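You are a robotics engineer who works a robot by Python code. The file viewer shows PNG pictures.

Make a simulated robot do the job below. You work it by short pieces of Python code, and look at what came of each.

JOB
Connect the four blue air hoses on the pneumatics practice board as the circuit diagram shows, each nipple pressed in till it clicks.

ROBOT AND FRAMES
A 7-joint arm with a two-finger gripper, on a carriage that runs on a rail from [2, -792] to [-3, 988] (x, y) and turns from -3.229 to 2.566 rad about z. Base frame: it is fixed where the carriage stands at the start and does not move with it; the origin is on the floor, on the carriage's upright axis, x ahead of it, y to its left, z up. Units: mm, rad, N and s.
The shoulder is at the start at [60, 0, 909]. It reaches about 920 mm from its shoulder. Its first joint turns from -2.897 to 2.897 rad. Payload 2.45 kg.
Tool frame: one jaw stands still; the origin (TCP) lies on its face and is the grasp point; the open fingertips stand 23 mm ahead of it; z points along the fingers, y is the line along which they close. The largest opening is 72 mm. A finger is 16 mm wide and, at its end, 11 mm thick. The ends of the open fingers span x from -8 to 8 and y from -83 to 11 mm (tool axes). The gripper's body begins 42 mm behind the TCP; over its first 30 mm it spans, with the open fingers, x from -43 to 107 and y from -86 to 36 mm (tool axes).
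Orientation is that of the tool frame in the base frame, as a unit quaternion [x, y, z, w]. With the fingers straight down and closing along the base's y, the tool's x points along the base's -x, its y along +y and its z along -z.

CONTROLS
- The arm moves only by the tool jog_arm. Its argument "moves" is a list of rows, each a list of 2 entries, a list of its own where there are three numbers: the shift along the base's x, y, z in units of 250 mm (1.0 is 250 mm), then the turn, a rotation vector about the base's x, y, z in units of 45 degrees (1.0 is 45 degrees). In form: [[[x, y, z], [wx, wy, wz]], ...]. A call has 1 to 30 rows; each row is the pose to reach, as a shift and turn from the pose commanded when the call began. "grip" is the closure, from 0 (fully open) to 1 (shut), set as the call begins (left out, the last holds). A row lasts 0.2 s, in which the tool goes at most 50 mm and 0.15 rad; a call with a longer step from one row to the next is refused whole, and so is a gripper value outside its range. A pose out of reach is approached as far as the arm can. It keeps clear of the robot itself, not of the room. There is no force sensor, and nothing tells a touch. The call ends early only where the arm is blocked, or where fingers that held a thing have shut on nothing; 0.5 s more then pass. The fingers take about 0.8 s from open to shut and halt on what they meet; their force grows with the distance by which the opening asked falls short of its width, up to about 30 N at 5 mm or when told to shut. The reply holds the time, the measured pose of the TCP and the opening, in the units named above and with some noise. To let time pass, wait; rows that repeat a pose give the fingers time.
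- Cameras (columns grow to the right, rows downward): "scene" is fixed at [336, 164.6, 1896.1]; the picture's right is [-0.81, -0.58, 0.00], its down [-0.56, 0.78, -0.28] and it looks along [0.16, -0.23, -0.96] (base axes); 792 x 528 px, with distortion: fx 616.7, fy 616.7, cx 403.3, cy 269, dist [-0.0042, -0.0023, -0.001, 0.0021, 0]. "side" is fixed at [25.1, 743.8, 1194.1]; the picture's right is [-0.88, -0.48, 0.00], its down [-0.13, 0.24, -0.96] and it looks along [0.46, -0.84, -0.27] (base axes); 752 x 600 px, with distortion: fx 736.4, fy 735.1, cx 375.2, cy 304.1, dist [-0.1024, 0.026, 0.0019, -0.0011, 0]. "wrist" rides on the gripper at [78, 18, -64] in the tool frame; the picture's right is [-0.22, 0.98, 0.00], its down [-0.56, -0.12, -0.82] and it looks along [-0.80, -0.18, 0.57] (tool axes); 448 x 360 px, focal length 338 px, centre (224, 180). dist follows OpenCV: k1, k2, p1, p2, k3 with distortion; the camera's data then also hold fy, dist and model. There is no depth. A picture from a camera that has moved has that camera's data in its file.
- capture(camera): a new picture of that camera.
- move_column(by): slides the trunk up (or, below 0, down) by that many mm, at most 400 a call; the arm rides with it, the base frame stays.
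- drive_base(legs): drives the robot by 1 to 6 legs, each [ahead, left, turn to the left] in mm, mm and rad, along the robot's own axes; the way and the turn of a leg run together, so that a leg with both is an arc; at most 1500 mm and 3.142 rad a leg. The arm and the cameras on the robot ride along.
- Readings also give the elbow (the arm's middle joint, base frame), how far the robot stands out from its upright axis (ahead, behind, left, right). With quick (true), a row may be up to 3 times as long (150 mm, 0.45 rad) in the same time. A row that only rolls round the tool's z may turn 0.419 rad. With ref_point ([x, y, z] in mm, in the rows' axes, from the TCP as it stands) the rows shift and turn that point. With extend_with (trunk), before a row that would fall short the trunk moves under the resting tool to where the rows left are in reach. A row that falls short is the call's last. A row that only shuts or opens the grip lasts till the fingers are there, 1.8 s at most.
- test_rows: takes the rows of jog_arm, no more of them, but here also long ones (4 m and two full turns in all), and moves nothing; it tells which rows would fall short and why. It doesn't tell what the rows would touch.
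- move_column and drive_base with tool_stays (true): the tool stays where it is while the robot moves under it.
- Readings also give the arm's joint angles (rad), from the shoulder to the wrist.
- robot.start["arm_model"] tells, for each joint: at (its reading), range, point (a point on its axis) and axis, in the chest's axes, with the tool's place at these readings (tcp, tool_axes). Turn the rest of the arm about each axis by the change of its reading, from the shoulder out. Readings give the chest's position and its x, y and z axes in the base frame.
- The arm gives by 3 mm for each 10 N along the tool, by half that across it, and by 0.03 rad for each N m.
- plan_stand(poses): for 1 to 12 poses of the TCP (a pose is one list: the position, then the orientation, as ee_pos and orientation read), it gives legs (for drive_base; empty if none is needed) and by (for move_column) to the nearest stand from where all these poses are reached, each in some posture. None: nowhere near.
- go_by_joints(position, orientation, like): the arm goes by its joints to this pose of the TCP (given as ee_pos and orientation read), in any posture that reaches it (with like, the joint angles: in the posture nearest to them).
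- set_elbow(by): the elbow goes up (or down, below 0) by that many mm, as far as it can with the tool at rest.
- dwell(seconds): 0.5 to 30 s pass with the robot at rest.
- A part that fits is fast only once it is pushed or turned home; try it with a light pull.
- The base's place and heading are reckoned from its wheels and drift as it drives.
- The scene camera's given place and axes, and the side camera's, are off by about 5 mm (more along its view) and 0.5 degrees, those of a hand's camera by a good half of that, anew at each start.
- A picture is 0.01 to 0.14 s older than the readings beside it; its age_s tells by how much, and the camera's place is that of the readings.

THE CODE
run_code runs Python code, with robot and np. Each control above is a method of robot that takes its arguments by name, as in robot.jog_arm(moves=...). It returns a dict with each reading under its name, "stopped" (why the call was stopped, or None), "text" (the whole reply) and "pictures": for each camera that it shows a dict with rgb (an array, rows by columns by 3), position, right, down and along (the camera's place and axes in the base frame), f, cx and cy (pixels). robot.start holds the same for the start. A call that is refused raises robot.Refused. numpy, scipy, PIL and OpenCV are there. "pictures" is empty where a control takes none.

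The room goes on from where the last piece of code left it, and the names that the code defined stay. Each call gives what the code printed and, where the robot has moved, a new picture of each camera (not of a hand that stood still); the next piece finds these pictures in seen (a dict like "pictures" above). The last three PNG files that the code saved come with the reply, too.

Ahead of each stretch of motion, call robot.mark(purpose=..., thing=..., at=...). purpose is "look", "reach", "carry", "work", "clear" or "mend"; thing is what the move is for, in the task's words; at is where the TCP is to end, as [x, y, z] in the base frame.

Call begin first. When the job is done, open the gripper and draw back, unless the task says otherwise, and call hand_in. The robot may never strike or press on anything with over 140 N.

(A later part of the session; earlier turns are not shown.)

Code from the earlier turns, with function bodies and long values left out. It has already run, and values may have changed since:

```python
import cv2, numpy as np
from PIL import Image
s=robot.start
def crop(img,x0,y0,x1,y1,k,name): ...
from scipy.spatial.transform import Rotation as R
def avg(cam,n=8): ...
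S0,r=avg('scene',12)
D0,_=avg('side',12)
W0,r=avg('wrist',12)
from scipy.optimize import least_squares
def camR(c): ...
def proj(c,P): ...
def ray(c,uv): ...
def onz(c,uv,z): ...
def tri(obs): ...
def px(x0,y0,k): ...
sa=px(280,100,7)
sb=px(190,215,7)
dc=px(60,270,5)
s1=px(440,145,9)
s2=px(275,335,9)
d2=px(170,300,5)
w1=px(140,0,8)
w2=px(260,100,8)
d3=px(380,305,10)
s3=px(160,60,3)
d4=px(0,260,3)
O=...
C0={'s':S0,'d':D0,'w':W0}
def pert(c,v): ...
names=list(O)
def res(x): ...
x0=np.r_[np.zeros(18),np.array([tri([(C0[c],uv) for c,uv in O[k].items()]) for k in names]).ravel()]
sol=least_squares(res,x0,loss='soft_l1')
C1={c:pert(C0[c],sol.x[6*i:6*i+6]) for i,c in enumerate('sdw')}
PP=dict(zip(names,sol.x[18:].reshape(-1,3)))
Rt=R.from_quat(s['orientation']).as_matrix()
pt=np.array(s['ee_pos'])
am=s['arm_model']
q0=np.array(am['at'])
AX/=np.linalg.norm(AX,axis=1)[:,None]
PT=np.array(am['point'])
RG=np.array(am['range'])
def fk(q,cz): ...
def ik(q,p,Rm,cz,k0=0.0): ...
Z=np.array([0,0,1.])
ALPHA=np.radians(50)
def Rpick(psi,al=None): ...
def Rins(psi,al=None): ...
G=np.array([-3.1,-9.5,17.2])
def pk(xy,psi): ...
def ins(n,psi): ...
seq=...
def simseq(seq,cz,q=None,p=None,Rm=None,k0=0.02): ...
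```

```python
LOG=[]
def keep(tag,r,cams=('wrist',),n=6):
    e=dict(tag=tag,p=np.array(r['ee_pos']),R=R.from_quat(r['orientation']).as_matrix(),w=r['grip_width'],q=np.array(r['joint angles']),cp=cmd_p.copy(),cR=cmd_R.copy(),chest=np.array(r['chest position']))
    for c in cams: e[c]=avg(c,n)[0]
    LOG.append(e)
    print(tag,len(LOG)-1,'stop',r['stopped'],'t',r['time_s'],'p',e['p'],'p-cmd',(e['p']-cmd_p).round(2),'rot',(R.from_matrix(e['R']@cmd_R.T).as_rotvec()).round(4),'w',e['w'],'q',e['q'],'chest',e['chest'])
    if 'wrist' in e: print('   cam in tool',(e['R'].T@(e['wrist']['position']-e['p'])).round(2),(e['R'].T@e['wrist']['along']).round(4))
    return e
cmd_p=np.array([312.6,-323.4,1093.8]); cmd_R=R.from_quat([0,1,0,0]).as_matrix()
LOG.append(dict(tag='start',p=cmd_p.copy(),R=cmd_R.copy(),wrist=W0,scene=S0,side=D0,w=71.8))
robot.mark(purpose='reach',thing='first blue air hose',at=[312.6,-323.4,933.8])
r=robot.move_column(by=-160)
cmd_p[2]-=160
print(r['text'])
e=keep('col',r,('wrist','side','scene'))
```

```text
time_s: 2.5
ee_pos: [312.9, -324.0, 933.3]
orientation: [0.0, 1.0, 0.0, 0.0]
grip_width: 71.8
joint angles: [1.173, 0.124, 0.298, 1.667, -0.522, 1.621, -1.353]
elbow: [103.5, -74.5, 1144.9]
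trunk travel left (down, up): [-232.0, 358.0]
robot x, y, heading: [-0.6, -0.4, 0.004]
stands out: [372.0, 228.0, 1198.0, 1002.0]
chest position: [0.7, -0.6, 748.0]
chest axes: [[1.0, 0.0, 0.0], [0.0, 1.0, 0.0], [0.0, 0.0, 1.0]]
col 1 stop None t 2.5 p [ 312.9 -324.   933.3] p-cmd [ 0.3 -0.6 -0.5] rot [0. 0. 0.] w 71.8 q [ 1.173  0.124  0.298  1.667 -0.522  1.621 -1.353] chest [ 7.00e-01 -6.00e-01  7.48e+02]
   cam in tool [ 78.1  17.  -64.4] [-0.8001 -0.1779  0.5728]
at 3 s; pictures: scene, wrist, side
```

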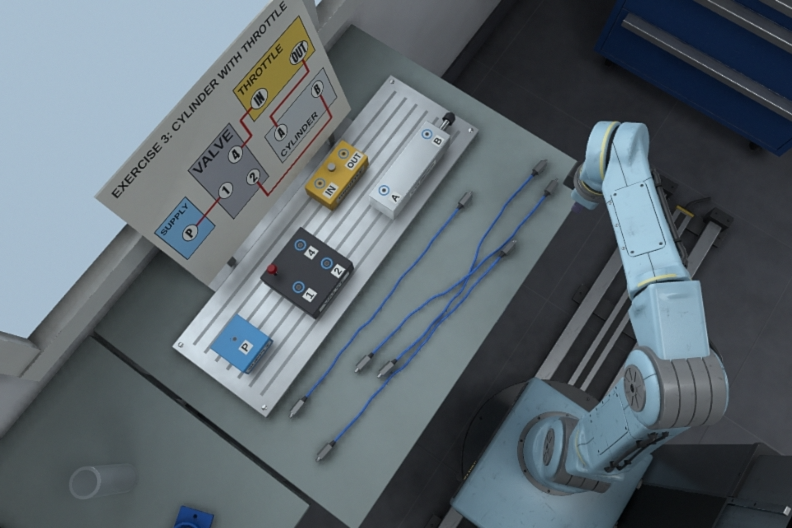

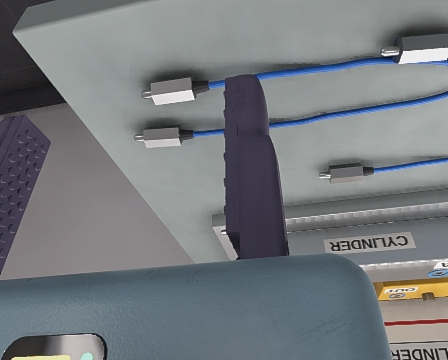

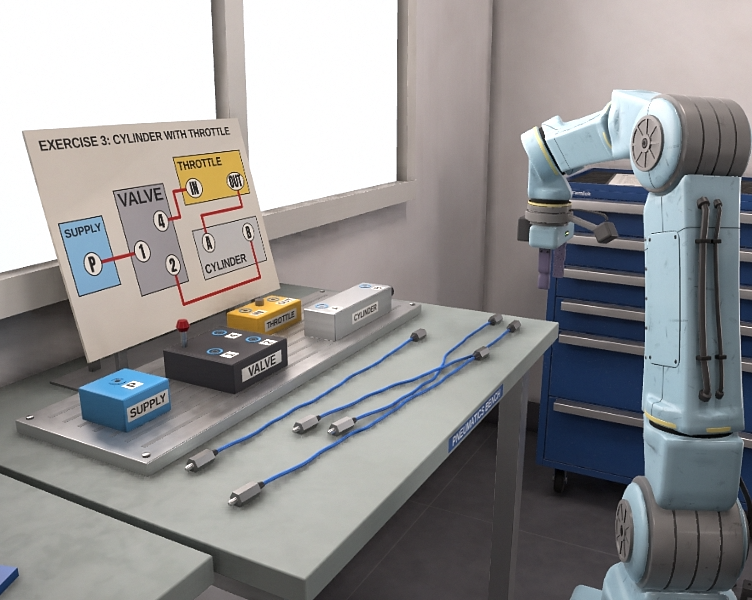

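```python
from scipy.interpolate import BSpline
def bez(P,u):
    P=[np.array(p,float) for p in P]
    while len(P)>1: P=[(1-u)*a+u*b for a,b in zip(P[:-1],P[1:])]
    return P[0]
def sstep(u,a=0,b=1):
    u=np.clip((u-a)/(b-a),0,1); return u*u*(3-2*u)
def path(ctrl,R1=None,v=40,w=0.13,ra=0,rb=1,ref=np.zeros(3),p0=None,R0=None,nmin=2):
    """Bezier path of the tool point ref; returns TCP poses, eased at both ends"""
    p0=cmd_p if p0 is None else p0; R0=cmd_R if R0 is None else R0; R1=R0 if R1 is None else R1
    rv=R.from_matrix(R1@R0.T).as_rotvec(); P=[p0+R0@ref]+list(ctrl)
    def at(u):
        f=np.clip((u-ra)/(rb-ra),0,1); f=0.5*f+0.5*sstep(f)
        Rm=R.from_rotvec(rv*f).as_matrix()@R0; return bez(P,u)-Rm@ref,Rm
    U=np.linspace(0,1,201); A=[at(u) for u in U]
    c=np.r_[0,np.cumsum([max(np.linalg.norm(b[0]-a[0])/v,R.from_matrix(b[1]@a[1].T).magnitude()/w,1e-9) for a,b in zip(A[:-1],A[1:])])]
    n=max(nmin,int(np.ceil(c[-1]+1.4))) if c[-1]>1.5 else max(nmin,int(np.ceil(c[-1])))
    wt=np.ones(n)
    if n>=3: wt[0]=wt[-1]=0.45
    if n>=6: wt[1]=wt[-2]=0.85
    f=np.cumsum(wt)/wt.sum()
    return [at(np.interp(x*c[-1],c,U)) for x in f]
def rows(poses):
    return [[[float(x) for x in (p-cmd_p)/250],[float(x) for x in R.from_matrix(Rm@cmd_R.T).as_rotvec()/(np.pi/4)]] for p,Rm in poses]
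def go(poses,opening=None,grip=None):
    global cmd_p,cmd_R
    kw={}
    if opening is not None: kw['grip']=float(1-opening/72)
    if grip is not None: kw['grip']=grip
    r=robot.jog_arm(moves=rows(poses),**kw)
    cmd_p,cmd_R=poses[-1][0].copy(),poses[-1][1].copy()
    if r['stopped']: print('STOPPED',r['text'])
    return r
def mark(pu,th,p): robot.mark(purpose=pu,thing=th,at=[round(float(x),1) for x in p])
R00=R.from_quat([0,1,0,0]).as_matrix()
CT=np.array([78.4,17.5,-64.]); CR=camR(LOG[1]['wrist'])@R00
def wcam(p,Rm):
    M=CR@Rm.T; return dict(position=p+Rm@CT,right=M[0],down=M[1],along=M[2],f=338.4,cx=224.,cy=180.)
ports=['P','1','2','4','IN','OUT','A','B']
R1=Rpick(86.3); g=np.array([509.5,222,825.]); pre=g-R1@G+[2,-15,50]
pl=path([(400,-200,1030),(505,150,1030),pre],R1,v=45,ra=0.1,rb=0.95)
print(len(pl))
for i,(p,Rm) in enumerate(pl):
    c=wcam(p,Rm); uv=proj(c,np.array([PP[k] for k in ports]))
    print(i,p.round(),{k:tuple(int(a) for a in u) for k,u in zip(ports,uv) if 5<u[0]<443 and 5<u[1]<255})
print(robot.test_rows(moves=rows(pl))['text'])
crop(LOG[1]['wrist']['rgb'],120,20,448,200,5,'a.png')
```

```text
18
0 [ 322. -309.  944.] {}
1 [ 339. -281.  959.] {'A': (391, 242), 'B': (259, 253)}
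2 [ 358. -244.  974.] {'IN': (411, 253), 'A': (370, 226), 'B': (238, 247)}
3 [ 376. -206.  985.] {'IN': (403, 245), 'A': (348, 217), 'B': (220, 250)}
4 [ 392. -168.  993.] {'IN': (396, 243), 'A': (326, 218)}
5 [ 406. -133.  998.] {'IN': (389, 246), 'A': (307, 226)}
6 [ 419. -100. 1000.] {'IN': (385, 254), 'A': (292, 241)}
7 [ 432.  -67. 1001.] {'2': (438, 138)}
8 [ 443.  -36. 1000.] {'2': (414, 152)}
9 [454.  -5. 998.] {'2': (396, 173)}
10 [464.  24. 994.] {'2': (384, 199)}
11 [474.  54. 988.] {'1': (437, 156), '2': (380, 231)}
12 [484.  83. 980.] {'1': (434, 188)}
13 [493. 111. 969.] {'1': (442, 226)}
14 [502. 139. 955.] {}
15 [511. 166. 934.] {}
16 [518. 188. 906.] {}
17 [520. 195. 888.] {}
every row is in reach
at 3 s; pictures: scene, wrist, side, a.png
```

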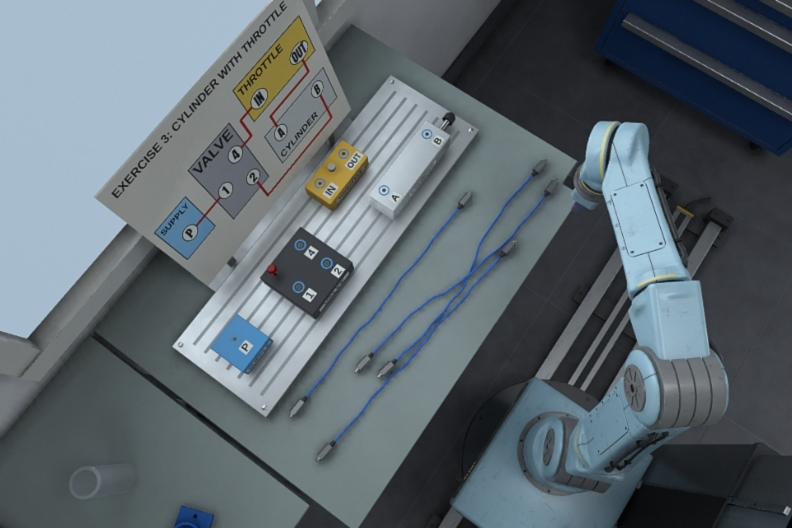

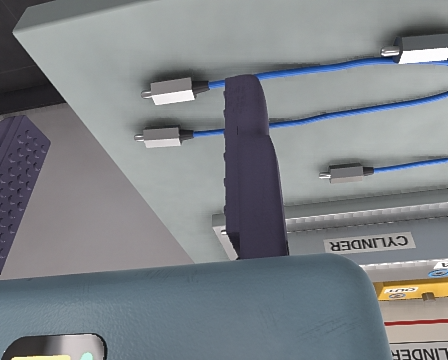

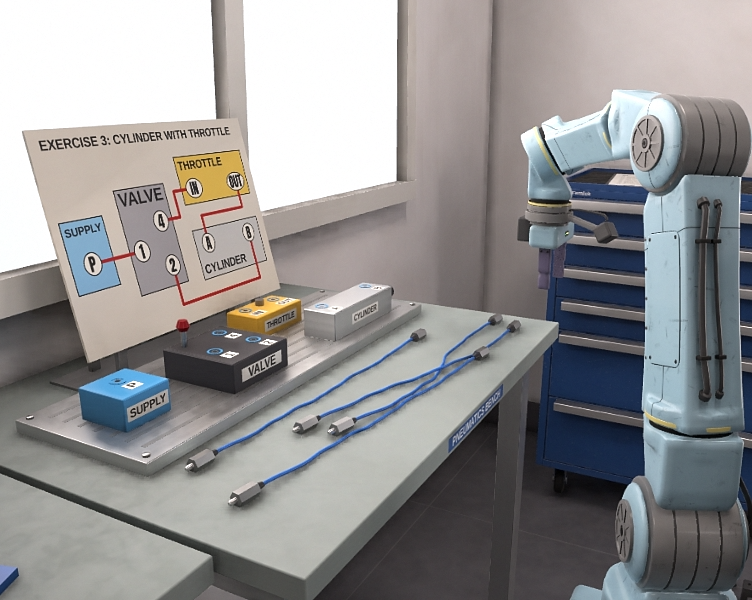

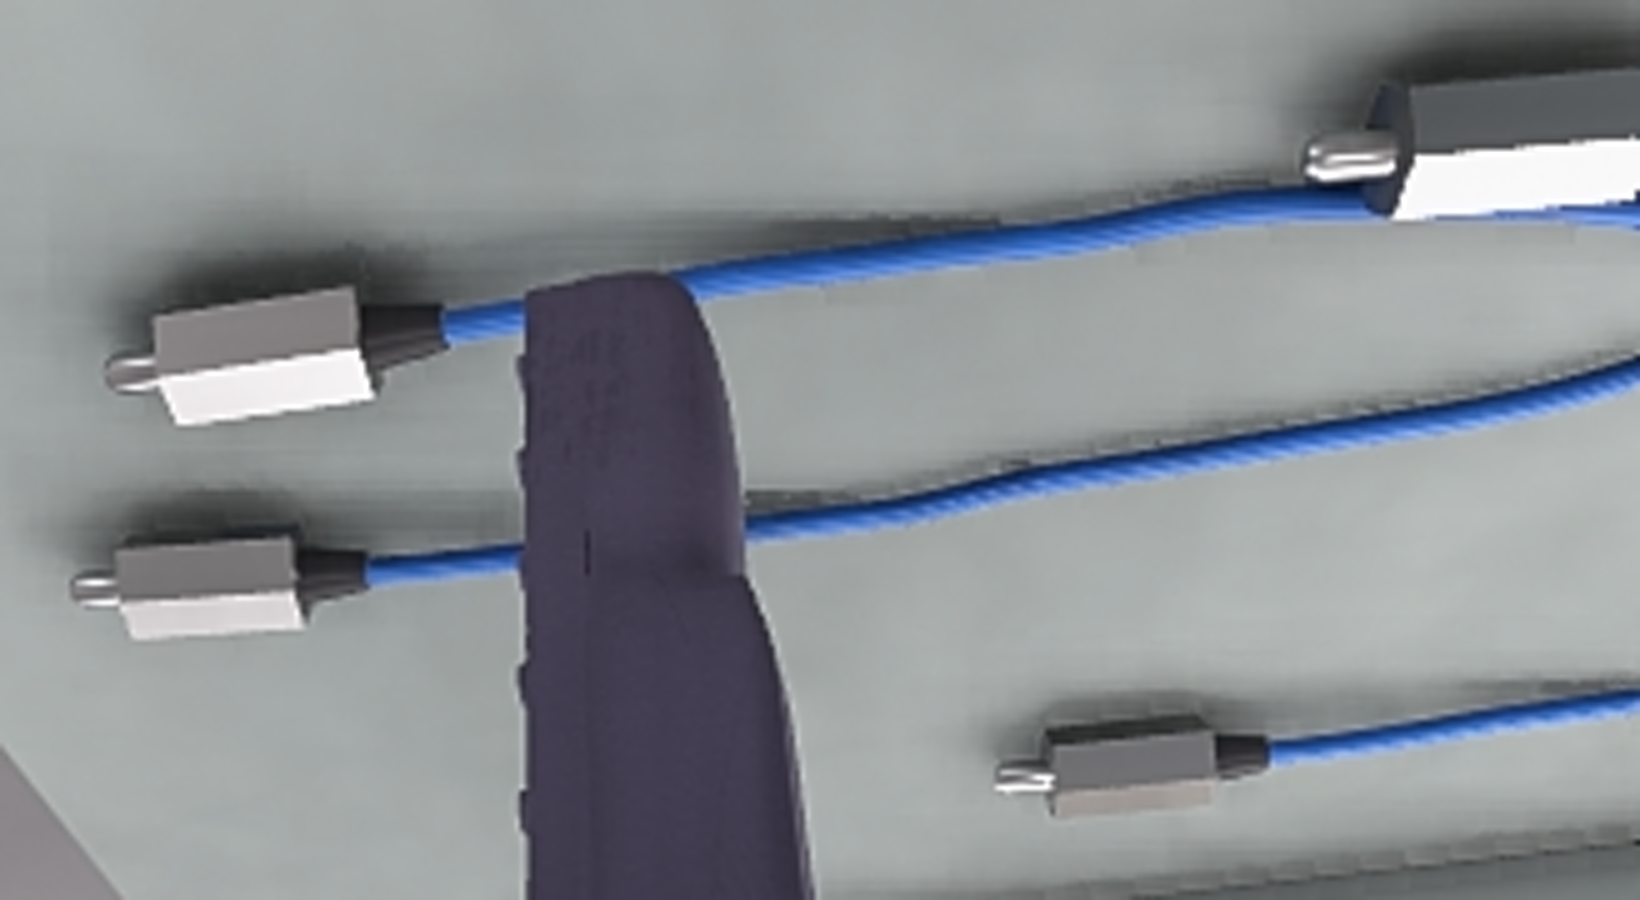

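```python
pl=path([(470,-220,1040),(535,110,1050),pre],R1,v=45,ra=0.05,rb=0.95)
best=None
for i,(p,Rm) in enumerate(pl):
    c=wcam(p,Rm); uv=proj(c,np.array([PP[k] for k in ports]))
    vis={k:tuple(int(a) for a in u) for k,u in zip(ports,uv) if 5<u[0]<430 and 5<u[1]<240}
    print(i,p.round(),vis)
    if all(k in vis for k in '124'): best=i
print(best)
if best is None: best=11
mark('reach','first blue air hose, left nipple',pre)
r=go(pl[:best+1],opening=36); print(r['pictures'].keys()); keep('mid',r,('wrist','side','scene'))
r=go(pl[best+1:]); e=keep('pre1',r,('wrist','side','scene'))
crop(LOG[-2]['wrist']['rgb'],0,0,448,280,4,'a.png')
crop(LOG[-1]['wrist']['rgb'],0,0,448,280,4,'b.png')
```

```text
0 [ 327. -313.  943.] {}
1 [ 351. -292.  959.] {'A': (415, 235)}
2 [ 378. -262.  975.] {'A': (400, 211), 'B': (258, 239)}
3 [ 402. -229.  989.] {'A': (377, 193), 'B': (238, 235)}
4 [ 423. -194.  999.] {'IN': (424, 215), 'A': (350, 185)}
5 [ 440. -161. 1005.] {'IN': (412, 213), 'A': (323, 188)}
6 [ 455. -128. 1010.] {'IN': (401, 217), 'A': (300, 201)}
7 [ 467.  -96. 1012.] {'IN': (392, 229), 'A': (282, 222)}
8 [ 479.  -64. 1012.] {'2': (409, 89)}
9 [ 488.  -33. 1010.] {'2': (381, 115)}
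10 [ 4.970e+02 -1.000e+00  1.006e+03] {'1': (425, 70), '2': (362, 147), '4': (428, 172)}
11 [ 505.   31. 1000.] {'1': (406, 105), '2': (353, 186), '4': (427, 203)}
12 [511.  62. 990.] {'1': (400, 145), '2': (356, 230)}
13 [516.  95. 978.] {'1': (408, 192)}
14 [520. 128. 959.] {}
15 [522. 162. 933.] {}
16 [522. 185. 905.] {}
17 [520. 195. 888.] {}
11
dict_keys([])
mid 2 stop None t 5.4 p [ 503.6   33.  1000.5] p-cmd [-1.11  2.44  0.9 ] rot [ 0.0018  0.0042 -0.0048] w 36.1 q [ 0.387  0.288  0.319  1.353 -0.187  2.096  0.328] chest [ 7.00e-01 -7.00e-01  7.48e+02]
   cam in tool [ 78.4   18.52 -67.63] [-0.8002 -0.1787  0.5725]
pre1 3 stop None t 6.9 p [519.5 194.7 888.4] p-cmd [-0.76 -0.53 -0.03] rot [0.0046 0.0001 0.0038] w 36.1 q [0.119 0.297 0.3   1.787 0.571 1.243 0.981] chest [ 7.00e-01 -6.00e-01  7.48e+02]
   cam in tool [ 77.44  17.12 -64.85] [-0.7996 -0.179   0.5733]
at 7 s; pictures: scene, wrist, side, a.png, b.png
```

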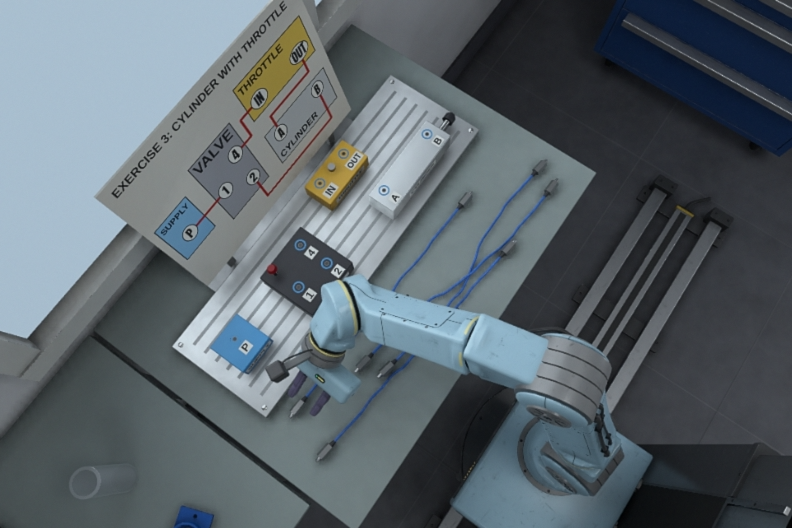

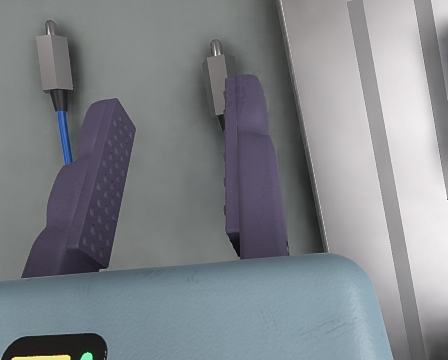

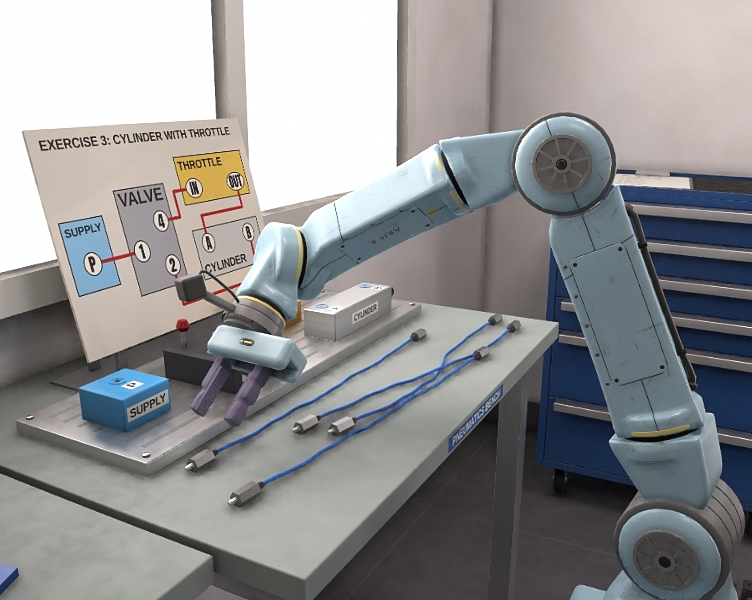

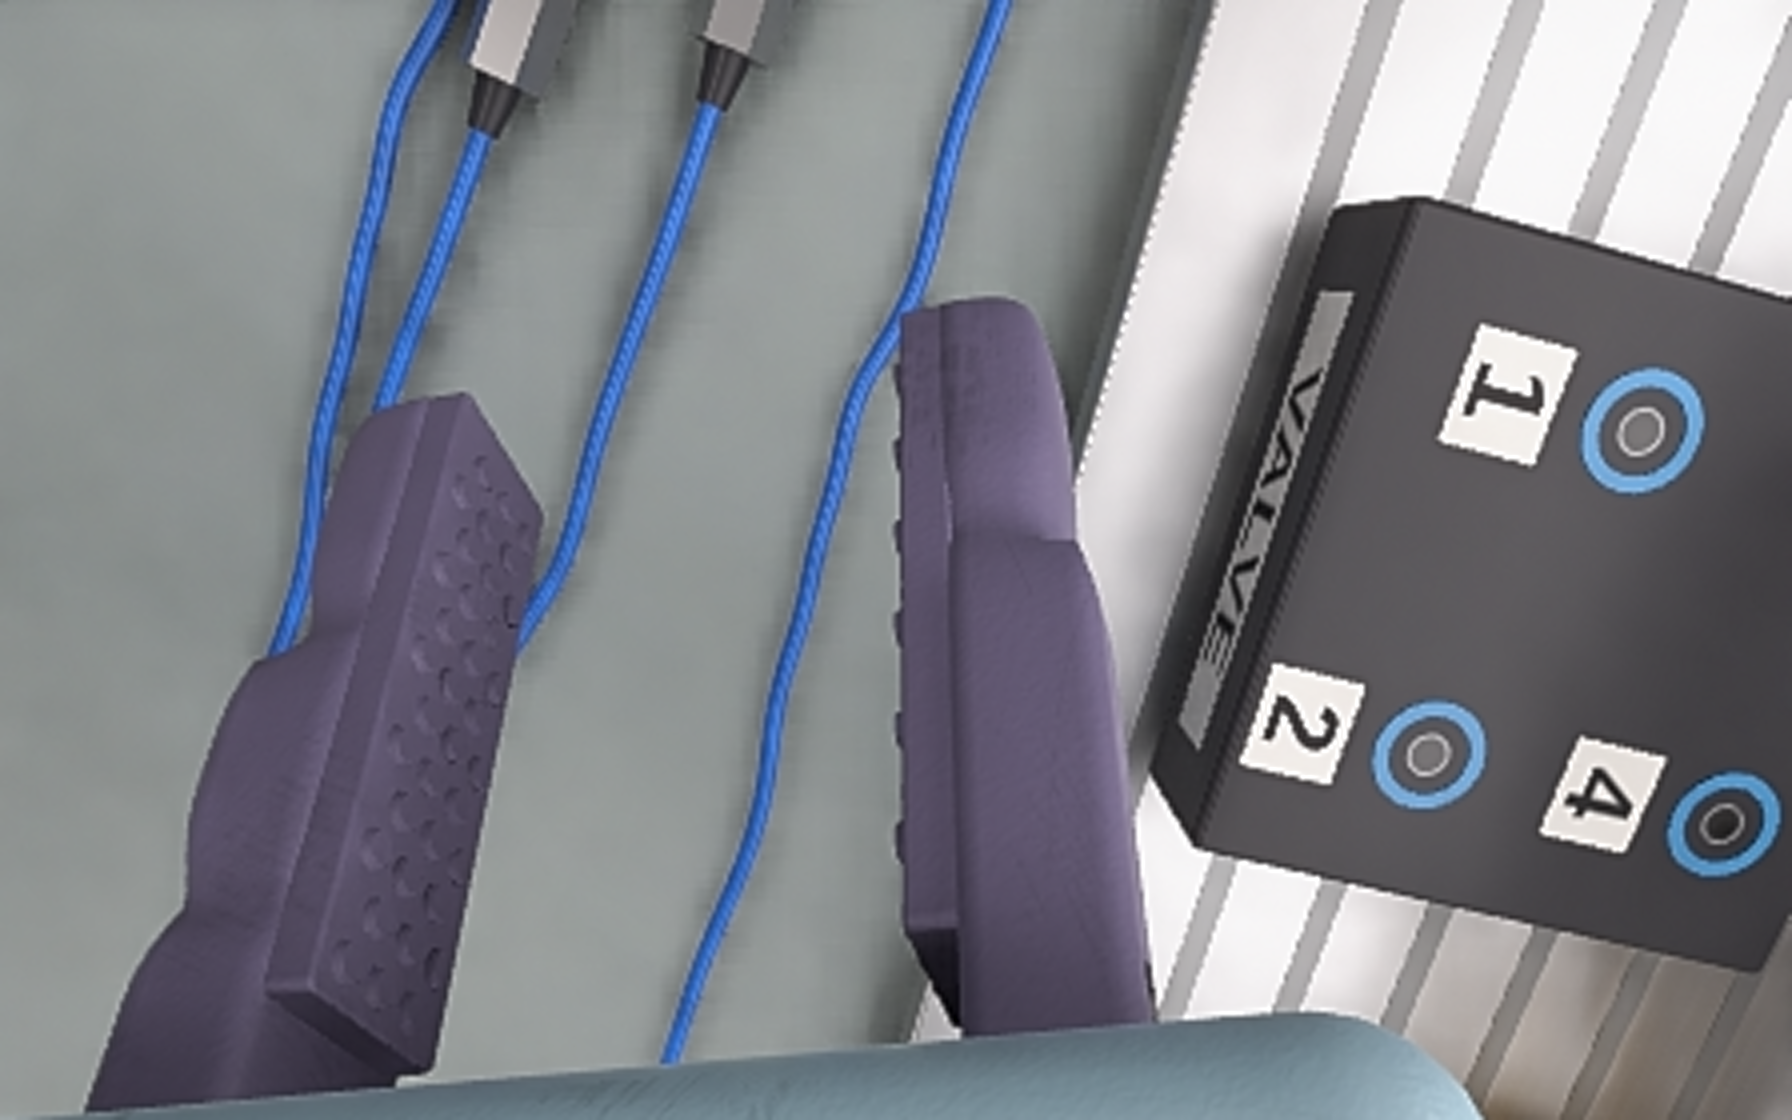

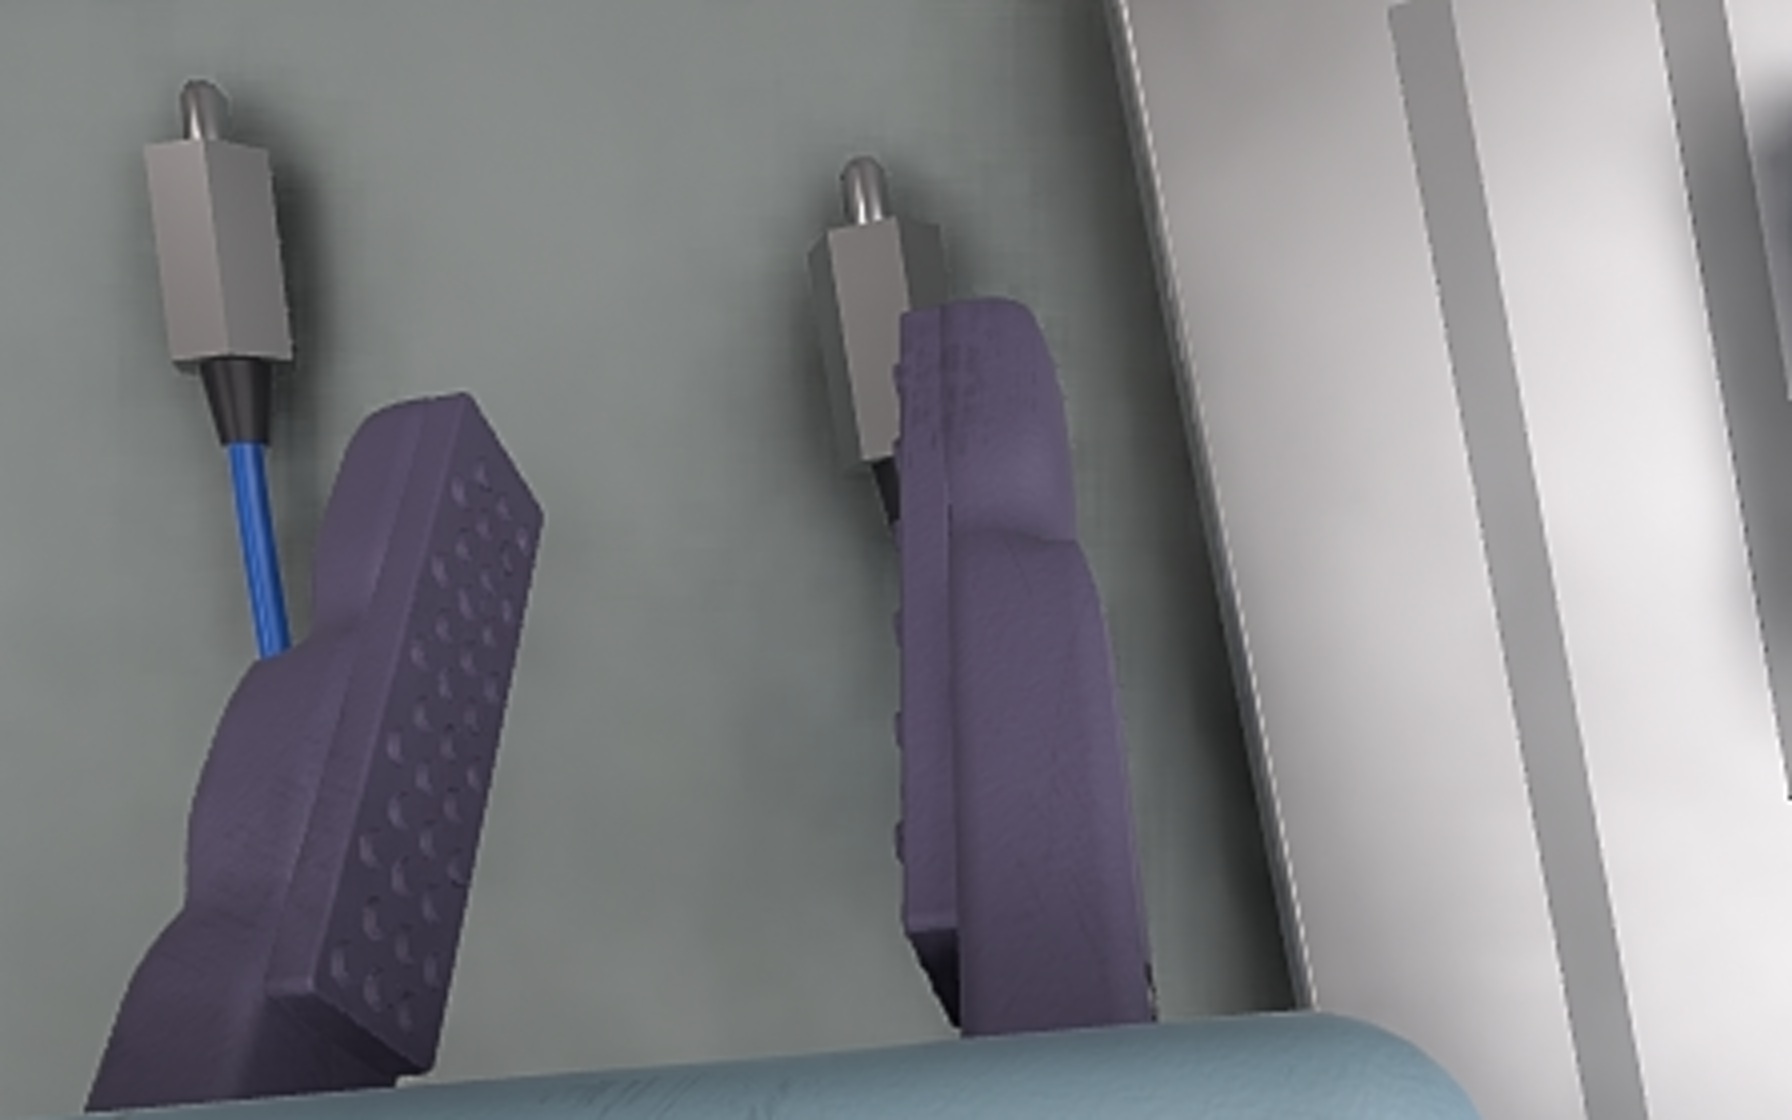

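```python
for i in range(3):
    r_=robot.capture(camera='wrist'); print({a:b for a,b in r_['pictures']['wrist'].items() if a in('position','along','age_s')},[k for k in r_ if k!='pictures'])
for e in LOG:
    c=e['wrist']; Rm=camR(c).T@CR; print(e['tag'],(c['position']-Rm@CT).round(2),e['p'],e.get('cp'))
from scipy.ndimage import map_coordinates, gaussian_filter
def samp(img,uv):
    uv=np.asarray(uv); return np.stack([map_coordinates(img[...,k],[uv[...,1]-.5,uv[...,0]-.5],order=1,mode='nearest') for k in range(3)],-1)
def overlay(c,box,k,name,pts=(),lines=(),gain=1.0):
    x0,y0,x1,y1=[int(v) for v in box]; x0=max(x0,0); y0=max(y0,0)
    im=cv2.resize(np.ascontiguousarray(c['rgb'][y0:y1,x0:x1]).astype(np.float32),None,fx=k,fy=k,interpolation=cv2.INTER_CUBIC)
    im=np.clip(im*gain,0,255).astype(np.uint8)
    for L in lines: cv2.polylines(im,[np.round((np.array(L)-[x0,y0])*k*16-8).astype(np.int32)],False,(0,255,0),1,cv2.LINE_AA,4)
    for p in pts: cv2.circle(im,tuple(int(v) for v in np.round((np.array(p)-[x0,y0])*k*16-8)),32,(255,0,0),-1,cv2.LINE_AA,4)
    Image.fromarray(im).save(name)
def edge(img,uv,n,rad=2.5):
    t=np.arange(-rad-.75,rad+.76,.25); pr=samp(img,uv[:,None,:]+t[None,:,None]*n[:,None,:])
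    g=np.linalg.norm(pr[:,6:]-pr[:,:-6],axis=2); tt=t[3:-3]; i=g.argmax(1); gm=g.max(1)
    w=np.clip(g-0.6*gm[:,None],0,None)*(abs(tt[None]-tt[i][:,None])<=1.3)+1e-9
    o=(w*tt).sum(1)/w.sum(1)
    return uv+o[:,None]*n,gm*((i>0)&(i<len(tt)-1))
TH=np.linspace(0,2*np.pi,48,endpoint=False); CIR=np.stack([np.cos(TH),np.sin(TH),0*TH],1)
def ringedges(c,P,rad_,srch=1.5):
    uv=proj(c,P+rad_*CIR); t=np.roll(uv,-1,0)-np.roll(uv,1,0); n=np.stack([t[:,1],-t[:,0]],1); n/=np.linalg.norm(n,axis=1)[:,None]
    m,g=edge(c['rgb'],uv,n,srch); return m,n,g
def fitring(c,uv0,z,r0=10.,it=4):
    P=onz(c,uv0,z); x=np.array([P[0],P[1],r0])
    for i in range(it):
        m,n,g=ringedges(c,np.r_[x[:2],z],x[2]); ok=g>15
        so=least_squares(lambda x:((proj(c,np.r_[x[:2],z]+x[2]*CIR)-m)*n).sum(1)[ok],x,loss='soft_l1',f_scale=.2); x=so.x
    return proj(c,np.r_[x[:2],z])[0],x,ok.sum(),np.std(so.fun)
f4=px(0,0,4)
for k,uv in {'1':f4(1642,430),'2':f4(1429,755),'4':f4(1723,824)}.items(): print(k,uv,fitring(LOG[2]['wrist'],uv,874))
for k in ['A','B','IN','OUT']: print(k,O[k]['w'],fitring(W0,O[k]['w'],PP[k][2]))
for k in ports[1:]: print(k,O[k]['s'],fitring(C1['s'],O[k]['s'],PP[k][2]))
# hand camera pose from the finger pads
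FO=[((8,-36.1,1),f4(470,392)),((-8,-36.1,1),f4(544,516)),((8,-36.1,0),f4(314,992)),((-8,-36.1,0),f4(432,1072)),((8,0,1),f4(902,314)),((8,0,0),f4(905,928)),((-8,0,0),f4(960,1030)),((8,-71.8,1),(77/3,346/3)),((-8,-71.8,1),(153/3,430/3))]
TC=wcam(np.zeros(3),np.eye(3))
def fres(x):
    c=pert(TC,x[:6]); P=np.array([(a[0]/8*x[7],a[1],23 if a[2] else x[6]) for a,_ in FO])
    return np.r_[((proj(c,P)-np.array([b for _,b in FO]))/.5).ravel(),x[:3]/3,x[3:6]/.005]
so=least_squares(fres,np.r_[np.zeros(6),-23,8]); print(so.x.round(4),so.fun.round(1))
```

```text
{'position': array([536.6, 193.3, 989.4]), 'along': array([-0.1833, -0.0593, -0.9813]), 'age_s': 0.053} ['stopped', 'text', 'taken']
{'position': array([536.6, 193.3, 989.4]), 'along': array([-0.1833, -0.0593, -0.9813]), 'age_s': 0.053} ['stopped', 'text', 'taken']
{'position': array([536.6, 193.3, 989.4]), 'along': array([-0.1833, -0.0593, -0.9813]), 'age_s': 0.053} ['stopped', 'text', 'taken']
start [ 312.64 -324.93 1092.36] [ 312.6 -323.4 1093.8] None
col [ 313.2 -324.5  933.7] [ 312.9 -324.   933.3] [ 312.6 -323.4  933.8]
mid [ 504.89   31.23 1003.57] [ 503.6   33.  1000.5] [504.70719601  30.55872325 999.60364935]
pre1 [518.94 193.54 888.22] [519.5 194.7 888.4] [520.25851274 195.22693055 888.43068466]
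1 (410.5, 107.5) (array([410.6791479 , 108.01053586]), array([630.54752443,  63.52218793,  10.22217851]), np.int64(48), np.float64(0.11776558337571032))
2 (357.25, 188.75) (array([357.38837669, 189.00744   ]), array([6.16436437e+02, 2.83065469e-01, 1.02527075e+01]), np.int64(48), np.float64(0.11945003806666155))
4 (430.75, 206.0) (array([431.01882413, 206.3798851 ]), array([6.75384859e+02, 4.24658534e-01, 1.03001365e+01]), np.int64(48), np.float64(0.11173773705407289))
A (393.5, 152.0) (array([393.29221323, 151.87745325]), array([ 609.9423005 , -167.82936423,   10.2914867 ]), np.int64(47), np.float64(0.4081212160037652))
B (286.75, 166.125) (array([286.4843126 , 165.10539869]), array([ 608.25300078, -303.94159316,    8.7657402 ]), np.int64(34), np.float64(0.4769082702055689))
IN (416.375, 186.125) (array([416.43872358, 186.33353506]), array([ 715.76406509, -114.36728774,   10.41590787]), np.int64(42), np.float64(0.39776522038760037))
OUT (366.625, 191.875) (array([366.57653436, 191.85126871]), array([ 715.55537818, -186.61719608,   10.35554035]), np.int64(41), np.float64(0.4088725420022943))
1 (298.57142857142856, 287.1428571428571) (array([298.60960299, 287.13147242]), array([625.52461757,  63.80002021,  10.48770112]), np.int64(48), np.float64(0.06726000759506903))
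2 (326.7142857142857, 263.2857142857143) (array([326.77711143, 263.26643627]), array([611.91000804,   1.7277007 ,  10.53117004]), np.int64(48), np.float64(0.06867917742223997))
4 (300.1428571428571, 245.0) (array([300.36002069, 244.98175838]), array([669.90225901,   1.98521133,  10.50485119]), np.int64(48), np.float64(0.09878441378710702))
IN (319.85714285714283, 183.28571428571428) (array([319.84812931, 183.31940571]), array([ 714.82278466, -111.77085259,   11.00078904]), np.int64(47), np.float64(0.08904099020230896))
OUT (343.57142857142856, 153.71428571428572) (array([343.5191593 , 153.70051964]), array([ 715.14305148, -183.61979841,   10.86631986]), np.int64(48), np.float64(0.10224567846502984))
A (384.0, 190.28571428571428) (array([384.04227142, 190.30974861]), array([ 609.73205353, -165.29459451,   10.3070994 ]), np.int64(36), np.float64(0.16529613770185714))
B (427.0, 134.0) (array([426.98767501, 134.1463876 ]), array([ 610.50246374, -301.03442229,   10.37275654]), np.int64(42), np.float64(0.19165785966084037))
[-5.42580e+00 -3.00240e+00  7.85800e-01 -1.30000e-03  5.60000e-03
  5.60000e-03 -2.96511e+01  7.23790e+00] [ 2.   0.6  2.5 -1.2  0.6 -1.2  1.4  1.7  0.2 -0.6 -0.1  0.5 -2.8 -0.3
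 -2.7  1.2 -1.  -0.7 -1.8 -1.   0.3 -0.3  1.1  1.1]
at 7 s; pictures: none, as the robot has not moved
```

```python
LOG[0]['q']=np.array(s['joint angles']); LOG[0]['chest']=np.array(s['chest position'])
for e in LOG:
    p,Rm,_,_=fk(e['q'],e['chest'][2]); c=e['wrist']; Rc=camR(c).T@CR
    print(e['tag'],'fk',(p+np.r_[e['chest'][:2],0]).round(2),'cam',(c['position']-Rc@CT).round(2),'read',e['p'],R.from_matrix(Rc@Rm.T).as_rotvec().round(4),R.from_matrix(Rc@e['R'].T).as_rotvec().round(4))
print({a:b for a,b in seen['wrist'].items() if a!='rgb'})
crop(LOG[3]['wrist']['rgb'],20,10,260,140,7,'a.png')
crop(LOG[3]['side']['rgb'],160,260,340,510,6,'b.png')
crop(LOG[3]['scene']['rgb'],255,335,385,465,10,'c.png')
```

```text
start fk [ 312.07 -323.91 1093.32] cam [ 312.64 -324.93 1092.36] read [ 312.6 -323.4 1093.8] [-0.0002 -0.0012 -0.0003] [-0.     -0.0008 -0.0003]
col fk [ 313.06 -325.    933.01] cam [ 313.2 -324.5  933.7] read [ 312.9 -324.   933.3] [-0.     -0.0008  0.0002] [0. 0. 0.]
mid fk [ 505.69   32.07 1001.25] cam [ 504.89   31.23 1003.57] read [ 503.6   33.  1000.5] [ 0.0006 -0.0017 -0.0009] [-0.0007  0.0012  0.0016]
pre1 fk [520.05 192.82 887.65] cam [518.94 193.54 888.22] read [519.5 194.7 888.4] [0.0006 0.0002 0.0004] [ 0.0003  0.001  -0.0024]
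{'position': array([536.6, 193.3, 989.4]), 'right': array([ 0.9653, -0.1999, -0.1683]), 'down': array([-0.1861, -0.978 ,  0.0939]), 'along': array([-0.1833, -0.0593, -0.9813]), 'f': 338.4, 'cx': 224.0, 'cy': 180.0, 'age_s': 0.053}
at 7 s; pictures: a.png, b.png, c.png
```

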